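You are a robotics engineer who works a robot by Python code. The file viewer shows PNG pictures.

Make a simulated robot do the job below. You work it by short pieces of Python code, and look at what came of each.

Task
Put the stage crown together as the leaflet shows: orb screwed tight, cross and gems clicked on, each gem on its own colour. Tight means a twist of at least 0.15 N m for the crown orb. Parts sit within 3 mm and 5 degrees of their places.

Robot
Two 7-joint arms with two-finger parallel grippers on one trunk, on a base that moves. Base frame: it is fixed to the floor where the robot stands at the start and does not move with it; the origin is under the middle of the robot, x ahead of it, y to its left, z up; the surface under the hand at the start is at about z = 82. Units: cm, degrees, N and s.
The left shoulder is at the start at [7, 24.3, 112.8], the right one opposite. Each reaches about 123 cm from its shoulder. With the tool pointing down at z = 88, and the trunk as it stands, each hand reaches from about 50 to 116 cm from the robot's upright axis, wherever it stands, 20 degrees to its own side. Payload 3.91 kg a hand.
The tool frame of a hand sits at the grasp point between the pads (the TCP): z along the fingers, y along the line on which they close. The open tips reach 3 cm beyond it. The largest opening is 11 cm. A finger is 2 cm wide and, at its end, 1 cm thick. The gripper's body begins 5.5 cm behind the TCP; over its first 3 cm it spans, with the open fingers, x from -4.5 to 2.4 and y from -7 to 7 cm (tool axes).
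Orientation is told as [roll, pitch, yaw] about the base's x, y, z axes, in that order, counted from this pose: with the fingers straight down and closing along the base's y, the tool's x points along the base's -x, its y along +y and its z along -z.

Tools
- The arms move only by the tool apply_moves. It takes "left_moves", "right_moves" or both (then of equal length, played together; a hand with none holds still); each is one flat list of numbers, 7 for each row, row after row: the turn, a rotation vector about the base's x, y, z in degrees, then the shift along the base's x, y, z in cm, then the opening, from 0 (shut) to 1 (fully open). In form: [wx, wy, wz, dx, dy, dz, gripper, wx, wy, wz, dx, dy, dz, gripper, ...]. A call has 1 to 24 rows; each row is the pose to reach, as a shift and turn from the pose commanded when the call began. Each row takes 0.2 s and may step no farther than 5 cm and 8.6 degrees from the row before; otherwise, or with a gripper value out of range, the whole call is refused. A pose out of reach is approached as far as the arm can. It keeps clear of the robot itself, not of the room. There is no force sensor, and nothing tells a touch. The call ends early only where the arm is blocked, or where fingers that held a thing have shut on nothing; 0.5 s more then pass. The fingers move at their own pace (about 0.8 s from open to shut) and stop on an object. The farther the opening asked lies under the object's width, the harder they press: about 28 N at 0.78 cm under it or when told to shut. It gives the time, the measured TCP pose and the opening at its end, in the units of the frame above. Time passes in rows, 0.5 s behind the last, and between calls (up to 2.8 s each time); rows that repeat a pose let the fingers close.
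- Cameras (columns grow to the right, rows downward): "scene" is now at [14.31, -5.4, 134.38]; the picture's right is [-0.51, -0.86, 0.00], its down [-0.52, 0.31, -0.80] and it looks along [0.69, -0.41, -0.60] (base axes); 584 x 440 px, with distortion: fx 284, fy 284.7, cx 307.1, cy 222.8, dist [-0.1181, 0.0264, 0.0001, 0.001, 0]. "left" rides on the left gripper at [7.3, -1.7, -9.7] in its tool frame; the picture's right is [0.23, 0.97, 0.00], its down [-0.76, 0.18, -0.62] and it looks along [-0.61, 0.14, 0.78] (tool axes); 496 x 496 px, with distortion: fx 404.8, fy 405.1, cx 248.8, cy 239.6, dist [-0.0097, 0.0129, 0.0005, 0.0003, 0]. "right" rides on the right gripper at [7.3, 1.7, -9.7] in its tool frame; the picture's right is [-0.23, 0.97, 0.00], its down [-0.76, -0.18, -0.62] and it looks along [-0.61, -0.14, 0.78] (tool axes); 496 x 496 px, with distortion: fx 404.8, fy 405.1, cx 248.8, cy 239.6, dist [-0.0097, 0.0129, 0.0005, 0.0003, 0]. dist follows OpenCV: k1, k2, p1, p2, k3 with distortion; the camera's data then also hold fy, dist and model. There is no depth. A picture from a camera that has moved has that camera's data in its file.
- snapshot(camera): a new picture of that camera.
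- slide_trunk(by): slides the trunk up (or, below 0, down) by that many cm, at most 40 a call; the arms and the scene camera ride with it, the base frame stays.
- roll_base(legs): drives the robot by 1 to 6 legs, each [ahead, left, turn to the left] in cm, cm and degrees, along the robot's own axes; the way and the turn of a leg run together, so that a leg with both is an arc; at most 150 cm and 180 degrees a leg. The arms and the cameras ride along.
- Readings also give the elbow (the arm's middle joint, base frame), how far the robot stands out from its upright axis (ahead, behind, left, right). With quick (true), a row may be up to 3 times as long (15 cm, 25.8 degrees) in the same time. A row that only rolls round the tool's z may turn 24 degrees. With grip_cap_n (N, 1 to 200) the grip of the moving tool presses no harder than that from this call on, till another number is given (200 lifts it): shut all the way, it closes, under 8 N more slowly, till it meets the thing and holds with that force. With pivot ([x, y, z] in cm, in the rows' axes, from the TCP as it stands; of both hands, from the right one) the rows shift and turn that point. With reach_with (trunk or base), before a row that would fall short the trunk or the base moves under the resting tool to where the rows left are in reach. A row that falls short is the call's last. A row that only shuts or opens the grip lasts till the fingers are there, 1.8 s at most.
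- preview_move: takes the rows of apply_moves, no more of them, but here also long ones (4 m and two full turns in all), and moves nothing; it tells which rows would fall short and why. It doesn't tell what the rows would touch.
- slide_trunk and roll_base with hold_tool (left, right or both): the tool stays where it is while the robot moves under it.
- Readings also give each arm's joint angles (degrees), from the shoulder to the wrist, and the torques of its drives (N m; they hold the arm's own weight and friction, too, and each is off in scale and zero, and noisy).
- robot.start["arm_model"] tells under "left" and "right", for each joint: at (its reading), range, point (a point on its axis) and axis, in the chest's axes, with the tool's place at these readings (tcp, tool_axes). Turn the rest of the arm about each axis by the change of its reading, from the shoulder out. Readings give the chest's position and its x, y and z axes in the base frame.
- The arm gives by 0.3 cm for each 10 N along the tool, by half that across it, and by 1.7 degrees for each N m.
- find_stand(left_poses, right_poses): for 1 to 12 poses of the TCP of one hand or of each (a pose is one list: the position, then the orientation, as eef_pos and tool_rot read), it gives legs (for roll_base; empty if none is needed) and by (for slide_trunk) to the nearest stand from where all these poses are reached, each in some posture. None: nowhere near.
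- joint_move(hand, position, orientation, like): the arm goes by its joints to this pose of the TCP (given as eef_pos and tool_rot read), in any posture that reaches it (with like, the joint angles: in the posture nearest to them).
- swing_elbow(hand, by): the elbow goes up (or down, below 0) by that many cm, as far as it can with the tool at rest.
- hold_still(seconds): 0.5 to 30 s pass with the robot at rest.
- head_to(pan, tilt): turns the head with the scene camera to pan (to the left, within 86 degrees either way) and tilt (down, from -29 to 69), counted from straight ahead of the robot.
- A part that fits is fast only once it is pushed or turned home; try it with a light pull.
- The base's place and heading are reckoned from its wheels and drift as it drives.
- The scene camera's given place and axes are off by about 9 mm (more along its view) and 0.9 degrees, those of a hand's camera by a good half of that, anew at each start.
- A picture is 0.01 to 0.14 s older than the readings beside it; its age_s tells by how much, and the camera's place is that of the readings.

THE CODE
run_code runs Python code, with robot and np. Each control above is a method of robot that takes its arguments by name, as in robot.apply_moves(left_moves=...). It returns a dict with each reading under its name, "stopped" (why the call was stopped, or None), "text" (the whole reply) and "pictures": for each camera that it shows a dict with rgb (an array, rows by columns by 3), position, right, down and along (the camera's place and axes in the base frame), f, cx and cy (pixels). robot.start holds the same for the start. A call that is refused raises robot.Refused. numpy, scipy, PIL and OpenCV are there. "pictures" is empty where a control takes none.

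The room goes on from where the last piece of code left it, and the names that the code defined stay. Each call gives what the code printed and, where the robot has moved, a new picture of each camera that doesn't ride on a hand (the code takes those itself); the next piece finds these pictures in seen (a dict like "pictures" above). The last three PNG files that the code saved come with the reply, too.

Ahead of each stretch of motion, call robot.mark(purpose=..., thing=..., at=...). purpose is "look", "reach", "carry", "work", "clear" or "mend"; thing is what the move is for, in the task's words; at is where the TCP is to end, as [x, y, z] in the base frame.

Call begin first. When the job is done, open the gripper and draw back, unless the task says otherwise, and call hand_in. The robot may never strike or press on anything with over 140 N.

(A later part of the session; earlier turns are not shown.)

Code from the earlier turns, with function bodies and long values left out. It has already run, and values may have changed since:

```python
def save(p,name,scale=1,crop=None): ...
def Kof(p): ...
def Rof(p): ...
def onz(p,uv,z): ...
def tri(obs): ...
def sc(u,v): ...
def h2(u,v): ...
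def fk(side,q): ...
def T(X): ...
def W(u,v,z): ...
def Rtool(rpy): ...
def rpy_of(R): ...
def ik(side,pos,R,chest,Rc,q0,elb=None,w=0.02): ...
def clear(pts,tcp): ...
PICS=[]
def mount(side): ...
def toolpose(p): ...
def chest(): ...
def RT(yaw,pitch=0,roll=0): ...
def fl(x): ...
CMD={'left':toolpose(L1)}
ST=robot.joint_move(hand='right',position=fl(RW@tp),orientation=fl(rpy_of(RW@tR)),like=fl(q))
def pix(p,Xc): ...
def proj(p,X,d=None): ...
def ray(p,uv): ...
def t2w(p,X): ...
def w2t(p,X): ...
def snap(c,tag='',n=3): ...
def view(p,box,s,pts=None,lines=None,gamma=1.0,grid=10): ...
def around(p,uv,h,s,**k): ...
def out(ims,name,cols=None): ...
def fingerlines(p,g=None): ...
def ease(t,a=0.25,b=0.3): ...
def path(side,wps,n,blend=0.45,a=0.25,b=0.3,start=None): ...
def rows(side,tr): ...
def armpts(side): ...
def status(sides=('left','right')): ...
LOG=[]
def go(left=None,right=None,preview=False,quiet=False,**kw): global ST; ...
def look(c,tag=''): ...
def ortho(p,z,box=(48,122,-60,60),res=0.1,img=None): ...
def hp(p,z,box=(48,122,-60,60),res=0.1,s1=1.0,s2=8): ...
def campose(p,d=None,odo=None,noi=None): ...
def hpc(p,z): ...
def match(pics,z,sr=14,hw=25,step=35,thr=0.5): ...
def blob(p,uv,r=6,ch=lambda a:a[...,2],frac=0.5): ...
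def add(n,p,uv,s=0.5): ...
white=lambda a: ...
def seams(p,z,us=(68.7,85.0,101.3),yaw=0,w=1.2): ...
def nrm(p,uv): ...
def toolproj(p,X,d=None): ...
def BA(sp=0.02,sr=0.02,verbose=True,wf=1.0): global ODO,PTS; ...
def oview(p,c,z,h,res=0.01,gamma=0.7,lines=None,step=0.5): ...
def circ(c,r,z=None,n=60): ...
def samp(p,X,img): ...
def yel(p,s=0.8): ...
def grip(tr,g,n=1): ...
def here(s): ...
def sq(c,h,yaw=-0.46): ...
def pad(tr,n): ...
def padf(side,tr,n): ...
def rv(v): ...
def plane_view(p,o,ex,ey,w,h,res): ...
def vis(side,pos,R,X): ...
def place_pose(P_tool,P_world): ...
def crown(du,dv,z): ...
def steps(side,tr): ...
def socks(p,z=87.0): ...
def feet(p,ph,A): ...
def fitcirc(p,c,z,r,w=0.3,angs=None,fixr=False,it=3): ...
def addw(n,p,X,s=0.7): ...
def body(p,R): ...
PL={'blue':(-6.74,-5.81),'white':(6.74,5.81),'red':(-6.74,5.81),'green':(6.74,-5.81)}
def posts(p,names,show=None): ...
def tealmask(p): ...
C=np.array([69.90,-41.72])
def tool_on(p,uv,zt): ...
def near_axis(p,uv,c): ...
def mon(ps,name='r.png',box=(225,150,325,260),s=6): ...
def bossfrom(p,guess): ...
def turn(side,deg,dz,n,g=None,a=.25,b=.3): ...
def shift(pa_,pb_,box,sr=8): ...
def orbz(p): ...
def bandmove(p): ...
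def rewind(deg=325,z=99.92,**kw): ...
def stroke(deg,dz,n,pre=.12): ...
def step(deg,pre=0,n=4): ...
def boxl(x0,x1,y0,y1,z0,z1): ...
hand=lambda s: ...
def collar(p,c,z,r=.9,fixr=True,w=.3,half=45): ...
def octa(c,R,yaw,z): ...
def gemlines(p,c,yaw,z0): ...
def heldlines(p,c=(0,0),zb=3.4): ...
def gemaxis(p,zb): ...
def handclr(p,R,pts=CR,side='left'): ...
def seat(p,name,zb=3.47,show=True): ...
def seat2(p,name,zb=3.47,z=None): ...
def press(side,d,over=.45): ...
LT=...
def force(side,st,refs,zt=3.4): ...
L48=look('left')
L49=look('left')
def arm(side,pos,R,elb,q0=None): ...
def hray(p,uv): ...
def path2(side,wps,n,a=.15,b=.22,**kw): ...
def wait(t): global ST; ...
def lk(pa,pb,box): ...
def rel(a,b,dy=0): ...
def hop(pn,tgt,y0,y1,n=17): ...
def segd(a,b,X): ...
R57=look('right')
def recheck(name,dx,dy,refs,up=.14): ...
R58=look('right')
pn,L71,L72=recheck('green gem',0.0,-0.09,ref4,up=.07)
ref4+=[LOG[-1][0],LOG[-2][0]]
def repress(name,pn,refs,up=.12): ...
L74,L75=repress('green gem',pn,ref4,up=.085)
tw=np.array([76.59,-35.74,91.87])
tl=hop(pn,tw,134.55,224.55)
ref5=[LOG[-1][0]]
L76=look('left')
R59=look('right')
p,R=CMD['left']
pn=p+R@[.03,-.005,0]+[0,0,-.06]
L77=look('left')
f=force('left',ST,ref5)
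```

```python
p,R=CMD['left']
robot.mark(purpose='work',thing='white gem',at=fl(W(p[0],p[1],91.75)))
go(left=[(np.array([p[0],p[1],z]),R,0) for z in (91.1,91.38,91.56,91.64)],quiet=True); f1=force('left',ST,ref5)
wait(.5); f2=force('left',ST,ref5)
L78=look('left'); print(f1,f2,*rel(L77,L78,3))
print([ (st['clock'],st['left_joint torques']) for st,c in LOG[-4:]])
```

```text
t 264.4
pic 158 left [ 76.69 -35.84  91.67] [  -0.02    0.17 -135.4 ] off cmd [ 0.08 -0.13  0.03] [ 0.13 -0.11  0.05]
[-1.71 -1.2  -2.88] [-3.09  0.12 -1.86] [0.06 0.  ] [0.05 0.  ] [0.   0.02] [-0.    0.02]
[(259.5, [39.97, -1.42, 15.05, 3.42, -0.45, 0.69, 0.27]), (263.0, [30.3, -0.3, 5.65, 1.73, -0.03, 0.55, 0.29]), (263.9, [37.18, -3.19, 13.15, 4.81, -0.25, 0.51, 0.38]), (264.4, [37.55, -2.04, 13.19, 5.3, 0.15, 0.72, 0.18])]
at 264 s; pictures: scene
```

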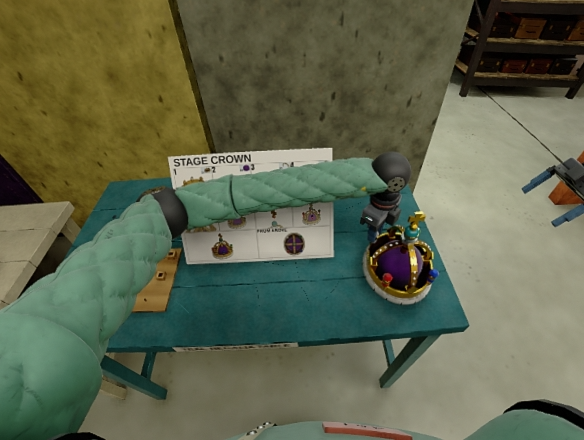

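```python
p,R=CMD['left']
go(left=[(p+np.array([.045,.01,.17])*k,R,0) for k in (.6,1)],quiet=True); f1=force('left',ST,ref5)
wait(.5); f2=force('left',ST,ref5)
L79=look('left'); print(f1,f2,*rel(L77,L79,3))
print([ (st['clock'],st['left_joint torques']) for st,c in LOG[-2:]])
```

```text
t 265.4
pic 159 left [ 76.64 -35.8   91.62] [  -0.08    0.07 -135.44] off cmd [-0.02 -0.1  -0.19] [0.11 0.   0.01]
[0.04 0.28 3.94] [0.92 0.06 3.13] [ 0.27 -0.01] [ 0.14 -0.  ] [-0.03  0.05] [-0.01  0.03]
[(264.9, [41.67, -2.59, 16.66, 5.21, -0.64, 0.82, 0.39]), (265.4, [41.78, -2.43, 16.87, 3.36, -0.69, 0.77, 0.18])]
at 265 s; pictures: scene
```

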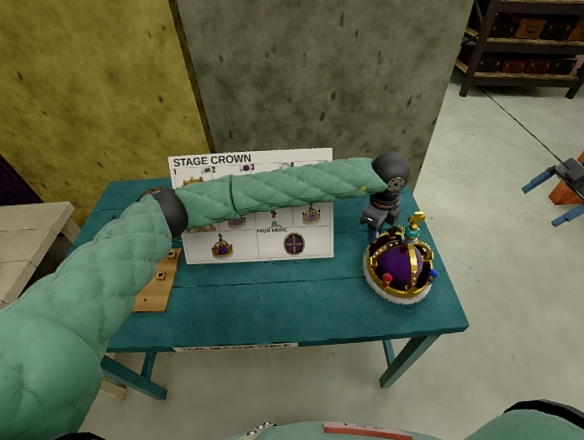

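```python
rows_=[(st,c) for st,c in LOG if 135<st['clock']<161]
rf=[st for st,c in rows_ if 100<c['left'][0][2]]
for st,c in rows_:
    print(st['clock'],c['left'][0],rpy_of(c['left'][1]),'read',T(st['left_eef_pos']),st['left_finger_gap'],st['left_joint torques'])
for p in PICS[72:90]:
    if p['cam']!='scene': print(p['i'],p['cam'],p['st']['clock'],toolpose(p)[0])
```

```text
136.2 [ 69.91 -41.73  99.46] [ 0.1  -0.11 59.  ] read [ 69.87 -41.84  99.74] 3.34 [37.86, 2.78, 13.91, -2.68, -0.65, 0.78, -0.18]
137.0 [ 69.91 -41.73  99.68] [ 0.1  -0.11 59.  ] read [ 69.82 -41.82  99.71] 5.23 [40.55, 2.87, 17.15, -1.85, -0.58, 0.55, 0.26]
142.6 [64.78 24.97 96.  ] [ 0.  0. 90.] read [64.55 24.92 96.07] 4.96 [15.45, 4.8, 12.32, 0.24, -0.57, 0.7, 0.35]
144.9 [64.83 25.96 87.85] [ 0.  0. 90.] read [64.73 26.02 87.81] 0.56 [15.68, 8.09, 11.97, 2.61, -0.66, 0.59, 0.29]
150.7 [ 69.95 -41.74 109.3 ] [ 0.    0.   89.55] read [ 69.83 -41.77 109.34] 0.56 [40.59, 3.14, 16.6, -3.41, -0.45, 0.55, 0.16]
152.3 [ 69.96 -41.64 105.72] [ 0.    0.   89.55] read [ 69.85 -41.67 105.63] 0.56 [40.73, 4.25, 16.47, -2.3, -0.6, 0.42, 0.35]
153.9 [ 69.97 -41.69 104.1 ] [ 0.    0.   89.55] read [ 69.75 -41.73 104.7 ] 0.56 [36.5, 2.78, 11.92, -3.12, -0.55, 0.53, 0.18]
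154.8 [ 69.97 -41.69 104.8 ] [ 0.    0.   89.55] read [ 69.98 -41.63 104.81] 0.56 [42.8, 4.4, 17.66, -2.73, -0.69, 0.51, 0.2]
155.8 [ 69.97 -41.69 104.42] [ 0.    0.   89.55] read [ 69.91 -41.71 104.48] 3.98 [39.19, 3.89, 16.1, -2.15, -0.45, 0.57, 0.16]
160.4 [ 64.4  -15.72  94.  ] [  0.   0. 115.] read [ 64.36 -15.87  94.17] 5.11 [36.04, 3.22, 13.46, 1.16, -0.61, 0.55, 0.24]
72 left 137.0 [ 69.86 -41.75  99.55]
73 right 137.0 [ 79.22 -55.45  98.93]
74 left 142.6 [64.84 24.85 96.14]
75 right 142.6 [ 79.31 -55.41  99.08]
76 left 144.9 [64.65 26.   87.74]
77 left 150.7 [ 69.9  -41.91 109.19]
78 right 150.7 [ 79.25 -55.53  99.  ]
79 left 152.3 [ 69.9  -41.62 105.48]
80 right 152.3 [ 79.25 -55.54  98.99]
81 left 153.9 [ 69.98 -41.74 104.46]
82 right 153.9 [ 79.22 -55.51  99.03]
83 left 154.8 [ 69.88 -41.57 104.64]
84 right 154.8 [ 79.25 -55.54  99.01]
85 right 155.8 [ 79.26 -55.54  98.98]
86 left 155.8 [ 69.97 -41.64 104.4 ]
87 left 160.4 [ 64.49 -15.85  94.07]
88 right 160.4 [ 86.83 -46.44  94.06]
89 left 163.4 [ 64.1  -14.65  85.67]
at 265 s; pictures: none, as the robot has not moved
```

```python
rf=[st for st,c in LOG if st['clock'] in (150.7,152.3,155.8)]
for st,c in LOG:
    if 150<st['clock']<156: print(st['clock'],force('left',st,rf,zt=2))
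out([view(PICS[i],(170,90,320,290),4,gamma=.7) for i in (81,83,86)]+[view(PICS[i],(170,150,320,350),4,gamma=.7) for i in (82,84,85)],'l.png',3)
```

```text
150.7 [ 0.02 -0.02  0.57]
152.3 [ 0.3  -0.3   0.35]
153.9 [ 0.27 -0.27 -8.4 ]
154.8 [ 0.86 -0.    3.32]
155.8 [-0.34  0.32 -0.89]
at 265 s; pictures: l.png
```

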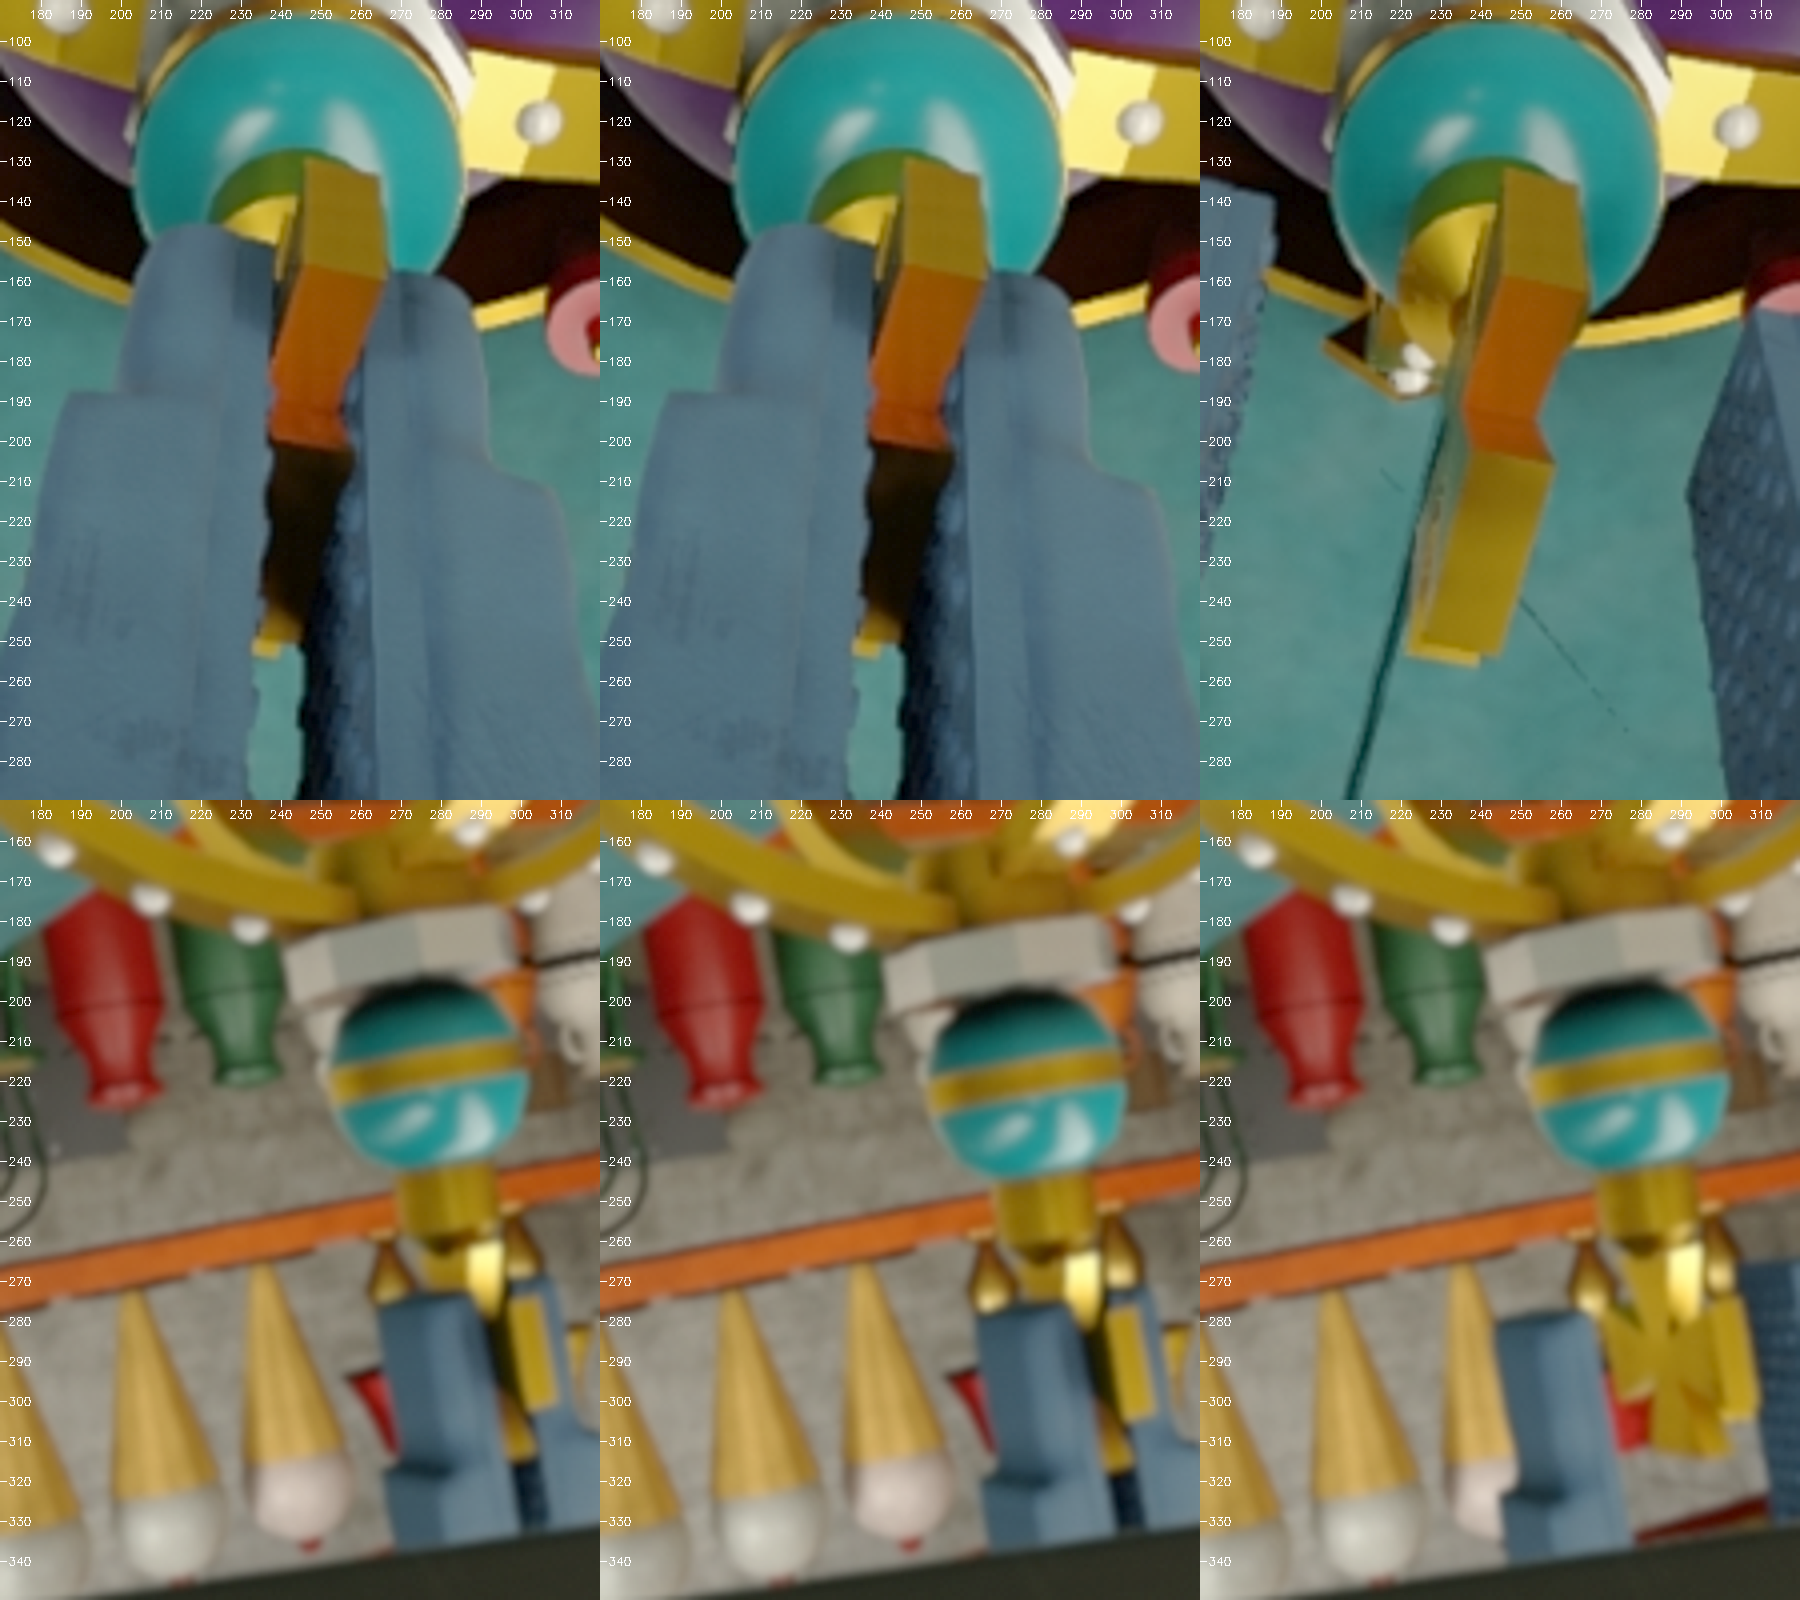

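```python
print('left cam: ring, arch, orb rim, cross collar, cross arm')
for i in (83,86): print(i,*[lk(PICS[81],PICS[i],b).round(2) for b in ((305,150,335,165),(290,105,320,140),(205,92,285,115),(224,122,246,142),(244,125,268,150))])
R60=look('right')
print('right cam: ring, orb, cross top, blue seat, blue gem, red seat, red gem, green seat, green gem')
for p in (R57,R58,R60): print(p['st']['clock'],*[lk(R59,p,b).round(2) for b in ((270,105,310,150),(297,228,316,250),(306,272,320,298),(338,114,360,130),(342,138,364,158),(332,155,347,168),(334,174,350,188),(215,140,237,156),(218,163,240,184))])
for st,c in LOG:
    if st['clock']<95: print(st['clock'],'L',c['left'][0],st['left_finger_gap'],'R',c['right'][0],T(st['right_eef_pos'])[2].round(2),st['right_finger_gap'])
im=view(PICS[4],(110,0,496,240),5,gamma=.9)[::-1,::-1]
out([np.ascontiguousarray(im)],'l.png',1)
```

```text
left cam: ring, arch, orb rim, cross collar, cross arm
83 [ 0.29 -0.8 ] [0.14 0.01] [0.15 0.02] [0.06 0.03] [ 0.04 -0.01]
86 [-0.86  0.94] [-0.52  1.11] [-0.46  1.62] [-0.49  1.88] [-0.42  1.97]
pic 160 right [ 72.91 -78.18 103.21] [  0.17 -42.27  92.96] off cmd [-0.09 -0.18  0.21] [0.27 0.14 0.08]
right cam: ring, orb, cross top, blue seat, blue gem, red seat, red gem, green seat, green gem
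233.5 [ 0.57 -0.03] [-0.46 -0.03] [ 0.05 -0.33] [0.72 0.43] [ 1.17 -0.42] [ 5.13 -4.03] [ -4.06 -15.05] [ 0.21 -0.04] [0.3 0.1]
245.9 [ 0.31 -0.07] [ 0.49 -0.16] [0.16 0.13] [0.23 0.02] [ 0.3  -0.02] [0.16 0.14] [0. 0.] [-0.46  0.02] [-0.61  0.17]
265.4 [-0.   -0.15] [ 0.09 -0.16] [ 0.08 -0.25] [ 0.01 -0.14] [ 0.05 -0.21] [ 0.18 -0.1 ] [ 0.16 -0.16] [-0.04 -0.06] [ 0.01 -0.14]
21.3 L [ 72.6  24.3 108.3] 10.99 R [108. -23. 105.] 105.1 7.98
23.9 L [ 72.6  24.3 108.3] 10.99 R [108.74 -22.7   93.42] 93.29 1.72
29.6 L [ 72.6  24.3 108.3] 10.99 R [ 70.05 -41.71  99.3 ] 99.28 1.72
31.4 L [ 72.6  24.3 108.3] 10.99 R [ 70.21 -41.69  93.9 ] 93.93 1.72
32.2 L [ 72.6  24.3 108.3] 10.99 R [ 70.21 -41.69  93.9 ] 93.92 4.99
35.9 L [71.84 27.35 93.95] 1.38 R [105.  -42.9  94. ] 93.99 6.36
38.6 L [71.84 27.35 93.95] 1.38 R [106.88 -42.77  85.13] 85.12 3.66
44.5 L [ 69.93 -44.58  99.31] 1.38 R [ 81. -65. 102.] 101.98 3.66
46.0 L [ 69.89 -44.71  97.31] 1.38 R [ 81. -65. 102.] 101.98 3.66
47.2 L [ 69.93 -44.71  95.71] 1.38 R [ 81. -65. 102.] 101.97 3.66
48.1 L [ 69.96 -44.71  95.16] 1.38 R [ 81. -65. 102.] 101.99 3.66
48.9 L [ 69.9  -44.58  95.23] 4.17 R [ 81. -65. 102.] 101.97 3.66
54.9 L [78.83 33.28 99.25] 4.17 R [ 81. -65. 102.] 102.06 3.66
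57.1 L [78.78 33.28 94.72] 1.34 R [ 81. -65. 102.] 102.07 3.66
62.9 L [ 72.82 -41.72 103.  ] 1.34 R [ 81. -65. 102.] 102.03 3.66
64.0 L [ 72.82 -41.72  99.74] 1.34 R [ 81. -65. 102.] 102.04 3.66
65.5 L [ 72.69 -41.62  97.44] 1.34 R [ 81. -65. 102.] 102.03 3.66
66.6 L [ 72.71 -41.7   95.93] 1.34 R [ 81. -65. 102.] 102.07 3.66
67.4 L [ 72.71 -41.7   95.93] 3.65 R [ 81. -65. 102.] 102.04 3.66
73.5 L [65.23 33.98 99.  ] 6.55 R [ 70.05 -41.87 105.5 ] 105.59 3.66
75.1 L [65.23 33.98 99.  ] 6.55 R [ 69.84 -41.85  98.7 ] 98.7 3.66
76.1 L [65.23 33.98 99.  ] 6.55 R [ 69.87 -41.83  98.25] 98.43 3.66
76.8 L [65.23 33.98 99.  ] 6.55 R [ 69.85 -41.77  98.4 ] 98.25 5.94
81.3 L [64.78 34.93 88.9 ] 3.34 R [ 79.36 -55.24  99.  ] 99.02 10.78
87.0 L [ 69.87 -41.76 106.  ] 3.34 R [ 79.36 -55.24  99.  ] 99.01 10.78
88.6 L [ 69.9  -41.97 101.5 ] 3.34 R [ 79.36 -55.24  99.  ] 99.01 10.78
90.3 L [ 69.98 -41.67 100.5 ] 3.34 R [ 79.36 -55.24  99.  ] 99.02 10.78
91.1 L [ 69.91 -41.73  99.9 ] 3.34 R [ 79.36 -55.24  99.  ] 99.02 10.78
94.3 L [ 69.91 -41.73  99.7 ] 3.34 R [ 79.36 -55.24  99.  ] 99.03 10.78
at 265 s; pictures: l.png
```

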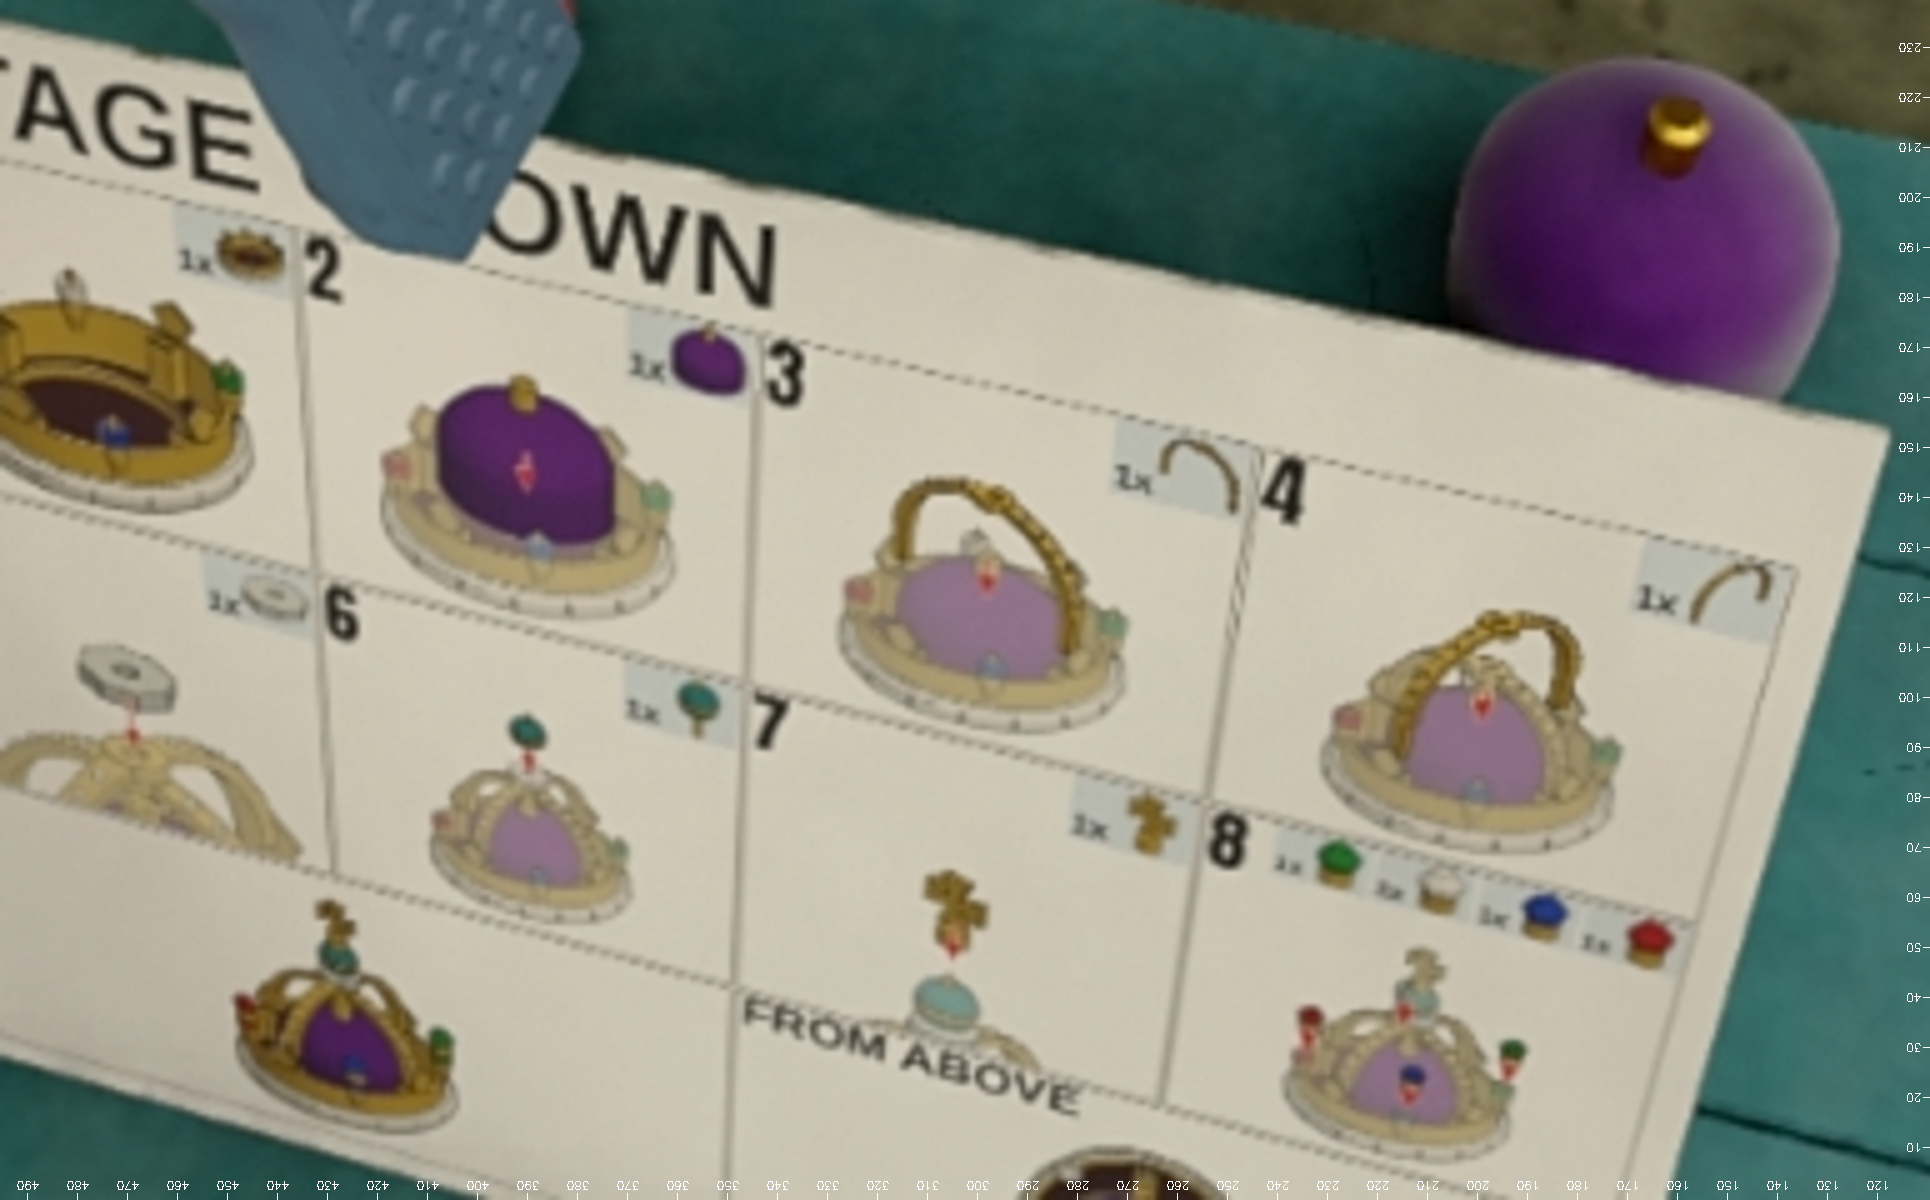

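```python
p,R=CMD['left']; pn=p+[0,0,-.13]; e=np.array([70,-14,113.])
tl=[(pn,R,0),(pn,R,3.5)]+path2('left',[([76.7,-35.7,103],R,3.8),([75,-29,111],RT(235),7),(e,RT(262),11)],14,a=.2,b=.3,start=(pn,R,3.5))
print(steps('left',tl),min(handclr(a[0],a[1]) for a in tl),[handclr(a[0],a[1],LT) for a in tl])
q0=np.array(ST['left_joint angles'])
for a in tl[4::3]+tl[-1:]:
    q,e_,pts,cl=arm('left',a[0],a[1],114,q0); print(a[0].round(0),q.round(0),cl.round(0))
go(left=tl,preview=True)
```

```text
(np.float64(3.57265720550299), np.float64(6.1370367957642395)) 2.5 [np.float64(3.3), np.float64(3.3), np.float64(3.6), np.float64(4.3), np.float64(5.6), np.float64(7.1), np.float64(8.9), np.float64(11.2), np.float64(10.8), np.float64(11.0), np.float64(11.9), np.float64(13.1), np.float64(14.2), np.float64(14.9), np.float64(15.4), np.float64(15.5)]
[ 77. -36.  97.] [  74.    9.  -86.  101. -105.   94.  136.] [9. 6. 8. 7.]
[ 76. -32. 107.] [  74.   11.  -75.  107. -103.  105.  143.] [ 9.  9. 11.  9.]
[ 73. -24. 112.] [ 73.  19. -69. 117. -99. 110. 159.] [12. 11. 13. 12.]
[ 71. -16. 113.] [ 69.  27. -64. 125. -97. 113. 170.] [17. 13. 15. 15.]
[ 70. -14. 113.] [ 68.  29. -62. 127. -97. 113. 170.] [18. 14. 16. 16.]
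left hand would fall short: row 15, 16 (row 15: joint 6, 7 at its end (1 is at the shoulder); short by 1.2 cm and 2.0 degrees; another posture of the arm reaches the last pose; with reach_with the robot looks for a place from which the rows are in reach)
at 265 s; pictures: scene
```

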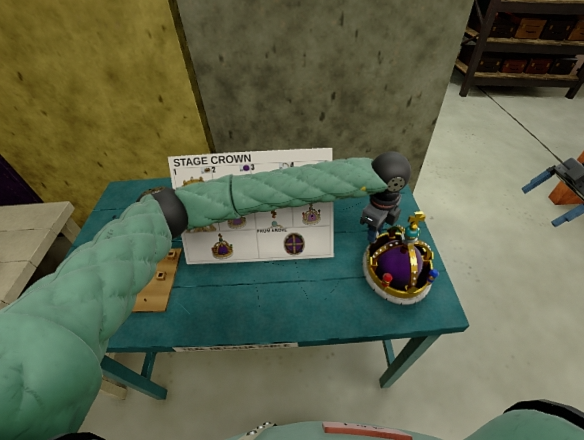

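```python
e=np.array([70,-16,108.])
tl=[(pn,R,0),(pn,R,3.5)]+path2('left',[([76.7,-35.7,102],R,3.8),([74.5,-29,107],RT(232,-5),7),(e,RT(250,-24),11)],14,a=.2,b=.3,start=(pn,R,3.5))
print(steps('left',tl),min(handclr(a[0],a[1]) for a in tl),[float(handclr(a[0],a[1],LT)) for a in tl])
ok=True
for a in tl[4::3]+tl[-1:]:
    q,e_,pts,cl=arm('left',a[0],a[1],110,q0); print(a[0].round(0),q.round(0),cl.round(0)); ok&=cl.min()>4
t=robot.preview_move(left_moves=rows('left',tl))['text']; print(t)
if ok and t.startswith('every row'):
    robot.mark(purpose='clear',thing='white gem',at=fl(W(*e)))
    go(left=tl)
    L80=look('left'); R61=look('right'); S10=snap('scene')
    rot=lambda im:np.ascontiguousarray(im[::-1,::-1])
    out([rot(view(L80,(0,0,496,496),2,gamma=.7)),rot(view(R61,(160,55,410,305),4,gamma=.7))],'l.png',2)
```

```text
(np.float64(3.2205056989174152), np.float64(5.552277053817989)) 2.5 [3.3, 3.3, 3.5, 4.2, 5.3, 6.7, 8.1, 9.7, 9.9, 9.9, 10.4, 11.4, 12.2, 12.8, 13.1, 13.2]
[ 77. -36.  97.] [  70.    9.  -82.  101. -109.   98.  135.] [8. 6. 8. 6.]
[ 75. -32. 105.] [  69.   12.  -73.  108. -105.  105.  140.] [9. 7. 9. 8.]
[ 73. -24. 107.] [ 68.  22. -69. 117. -98.  99. 150.] [13. 10. 12. 10.]
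[ 70. -17. 108.] [ 65.  33. -66. 125. -93.  89. 155.] [22. 13. 15. 12.]
[ 70. -16. 108.] [ 65.  36. -66. 126. -92.  87. 156.] [24. 14. 16. 12.]
every row is in reach
t 269.2 stopped None trunk [-72.8, 21.2]
left cmd [ 70. -16. 108.] [   0.  -24. -110.] read [ 69.89 -16.04 107.99] [  -0.3  -24.  -109.8] gap 10.94
   q [66.5, 36.4, -67.4, 127.3, -91.2, 85.3, 157.1] tau [34.5, 6.09, 12.45, 0.18, -0.41, 0.33, 0.22] elbow [ 65.  39. 112.] clr [25. 15. 17. 13.]
pic 161 left [ 70.05 -15.92 107.9 ] [  -0.16  -24.07 -109.87] off cmd [ 0.05  0.08 -0.1 ] [-0.02  0.16  0.07]
pic 162 right [ 72.92 -78.17 103.19] [  0.18 -42.29  92.97] off cmd [-0.08 -0.17  0.19] [0.28 0.15 0.09]
at 269 s; pictures: scene, l.png
```

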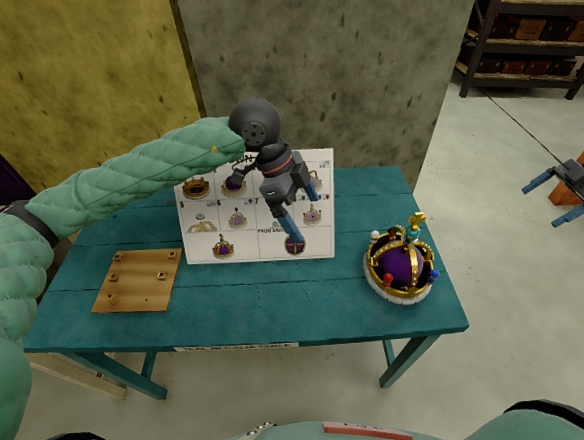

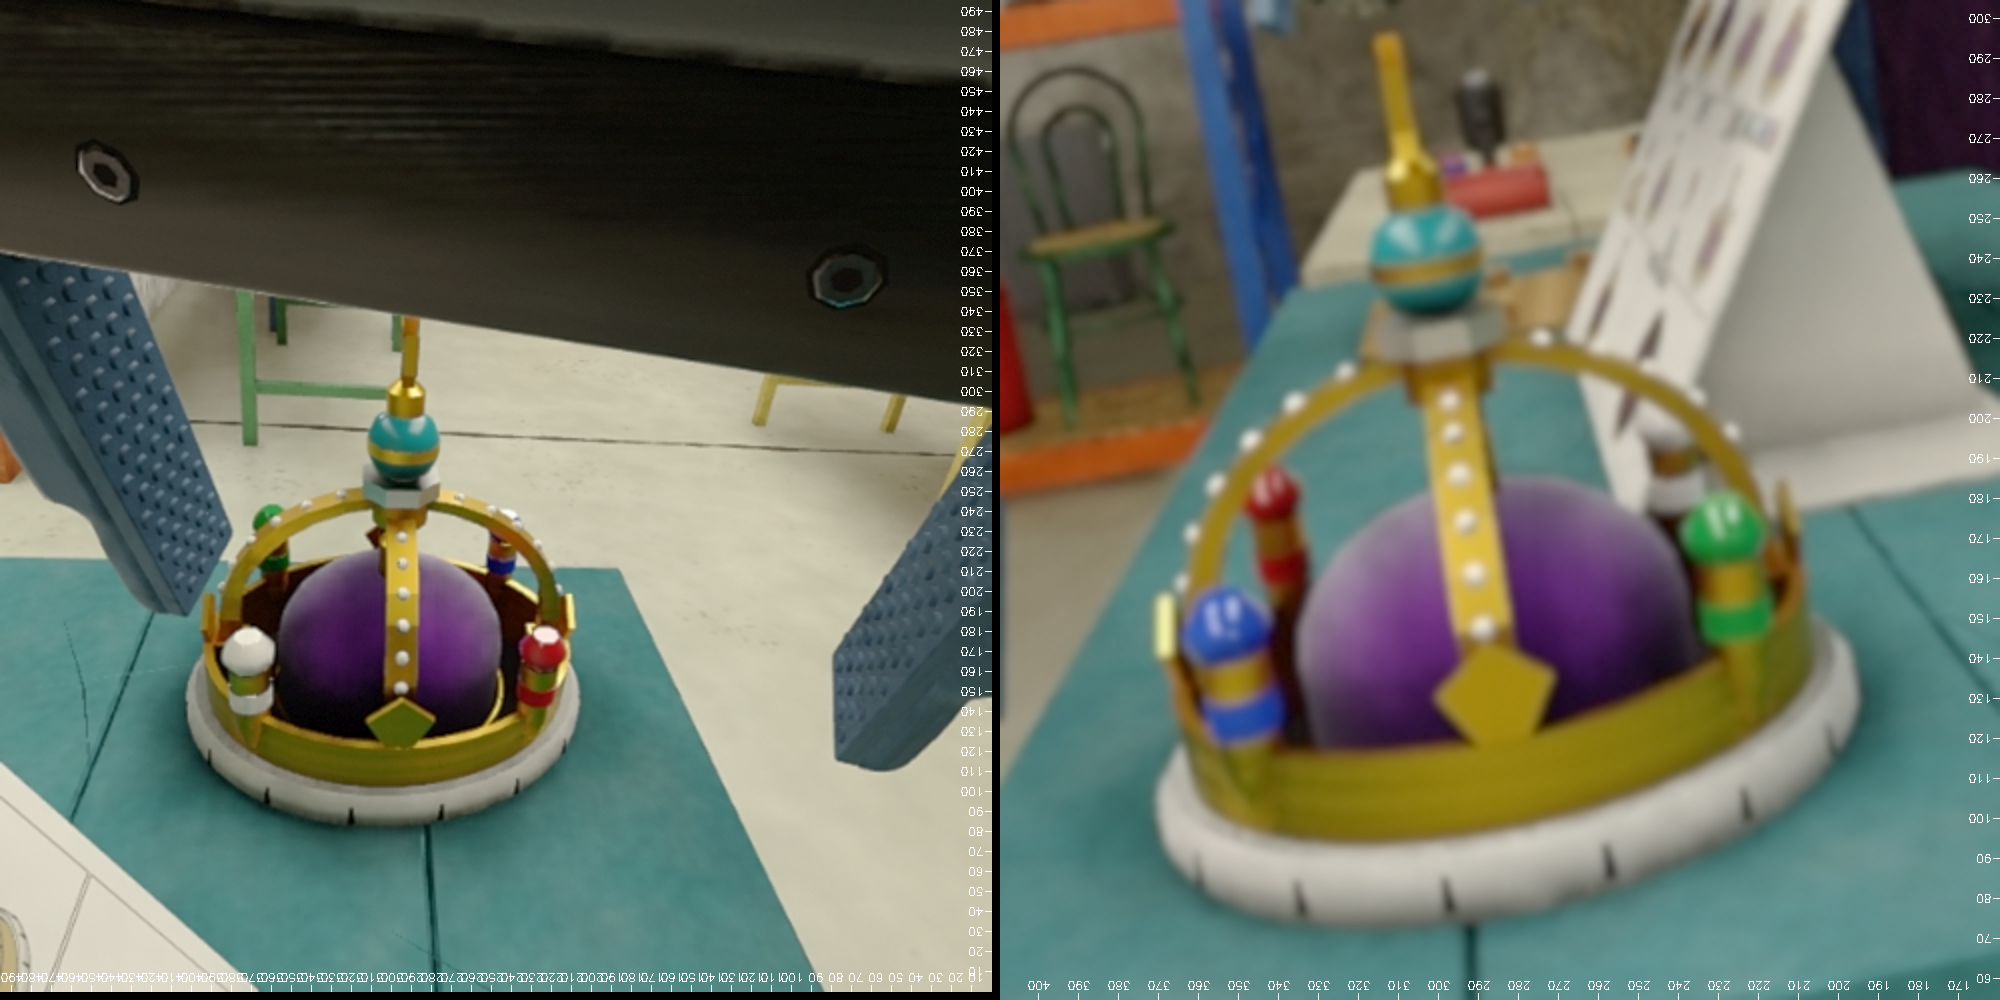

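```python
Lp=lambda X,Y:(496-X/2-.5,496-(Y)/2-.5); Rp=lambda X,Y:(410-(X-1000)/4-.5,305-Y/4-.5)
for n,a,b in (('orb',(403,446),(1427,255)),('washer',(402,492),(1442,332)),('cross collar',(406,400),(1413,182)),('red',(541,648),(1271,492)),('green',(271,521),(1723,527))):
    print(n,*tri([(L80,Lp(*a)),(R61,Rp(*b))]))
print('axis',C,[crown(*PL[k],0)[:2] for k in ('red','green')])
Sx=PICS[100]
print([lk(Sx,S10,b).round(1) for b in ((300,240,345,268),(178,245,220,272),(140,290,180,318),(440,305,480,340),(385,290,425,310))])
ax=np.array([crown(0,0,z) for z in (93,106)])
rot=lambda im:np.ascontiguousarray(im[::-1,::-1])
out([rot(view(L80,(190,75,415,350),4,gamma=.7,lines=[proj(L80,ax)])),rot(view(R61,(160,55,410,305),4,gamma=.7,lines=[proj(R61,ax)]))],'l.png',2)
```

```text
orb [ 69.98 -41.29  98.13] [0.19, 0.19]
washer [ 69.95 -41.18  95.71] [0.15, 0.15]
cross collar [ 69.95 -41.48 100.39] [0.19, 0.19]
red [ 63.18 -36.05  90.23] [0.2, 0.2]
green [ 76.88 -47.51  90.27] [0.21, 0.21]
axis [ 69.9  -41.72] [array([ 63.21, -35.86]), array([ 76.59, -47.58])]
[array([ 0.7, -0.2]), array([ 1.1, -0.3]), array([ 1.5, -0.6]), array([ 0.1, -0.4]), array([ 0.5, -0.4])]
at 269 s; pictures: l.png
```

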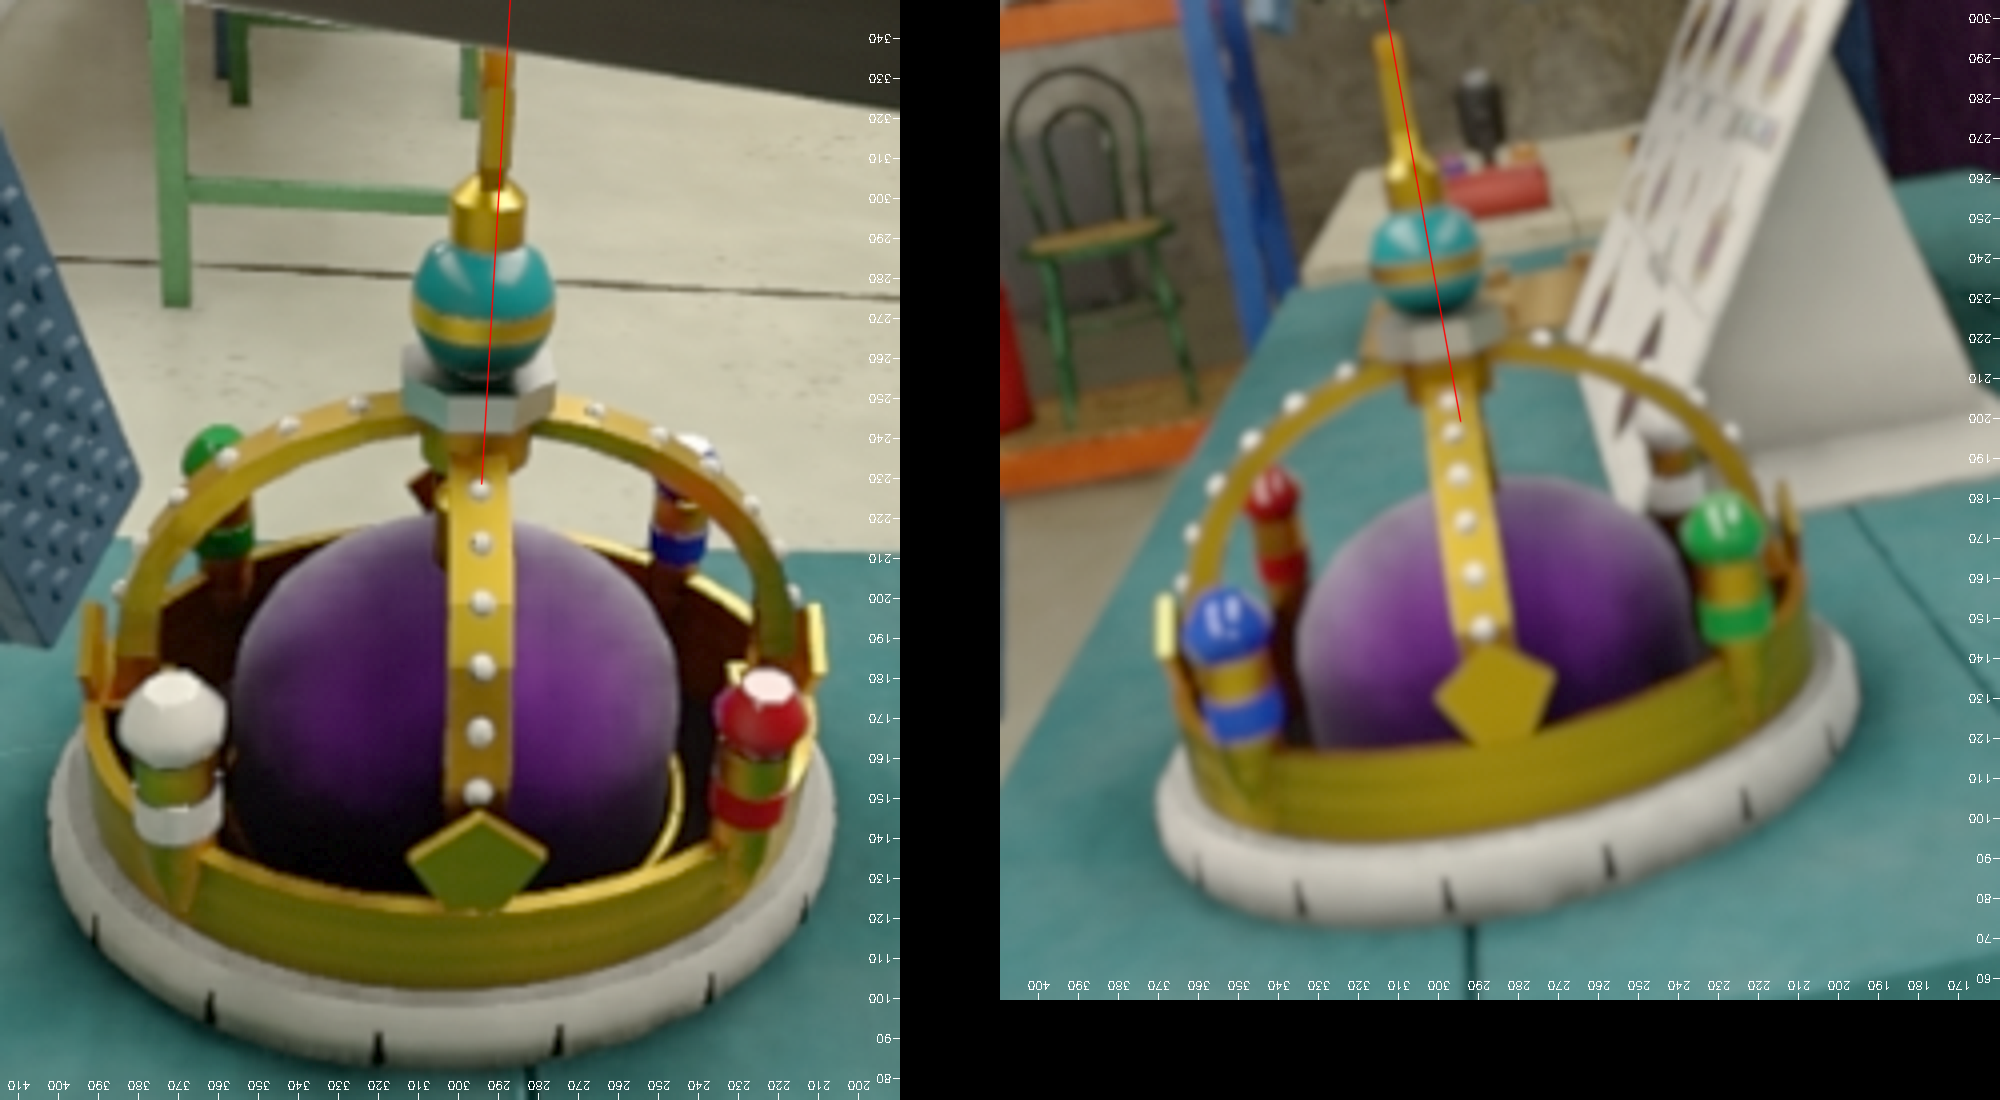

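Request:
hand_in()

```text
Handed in.
```

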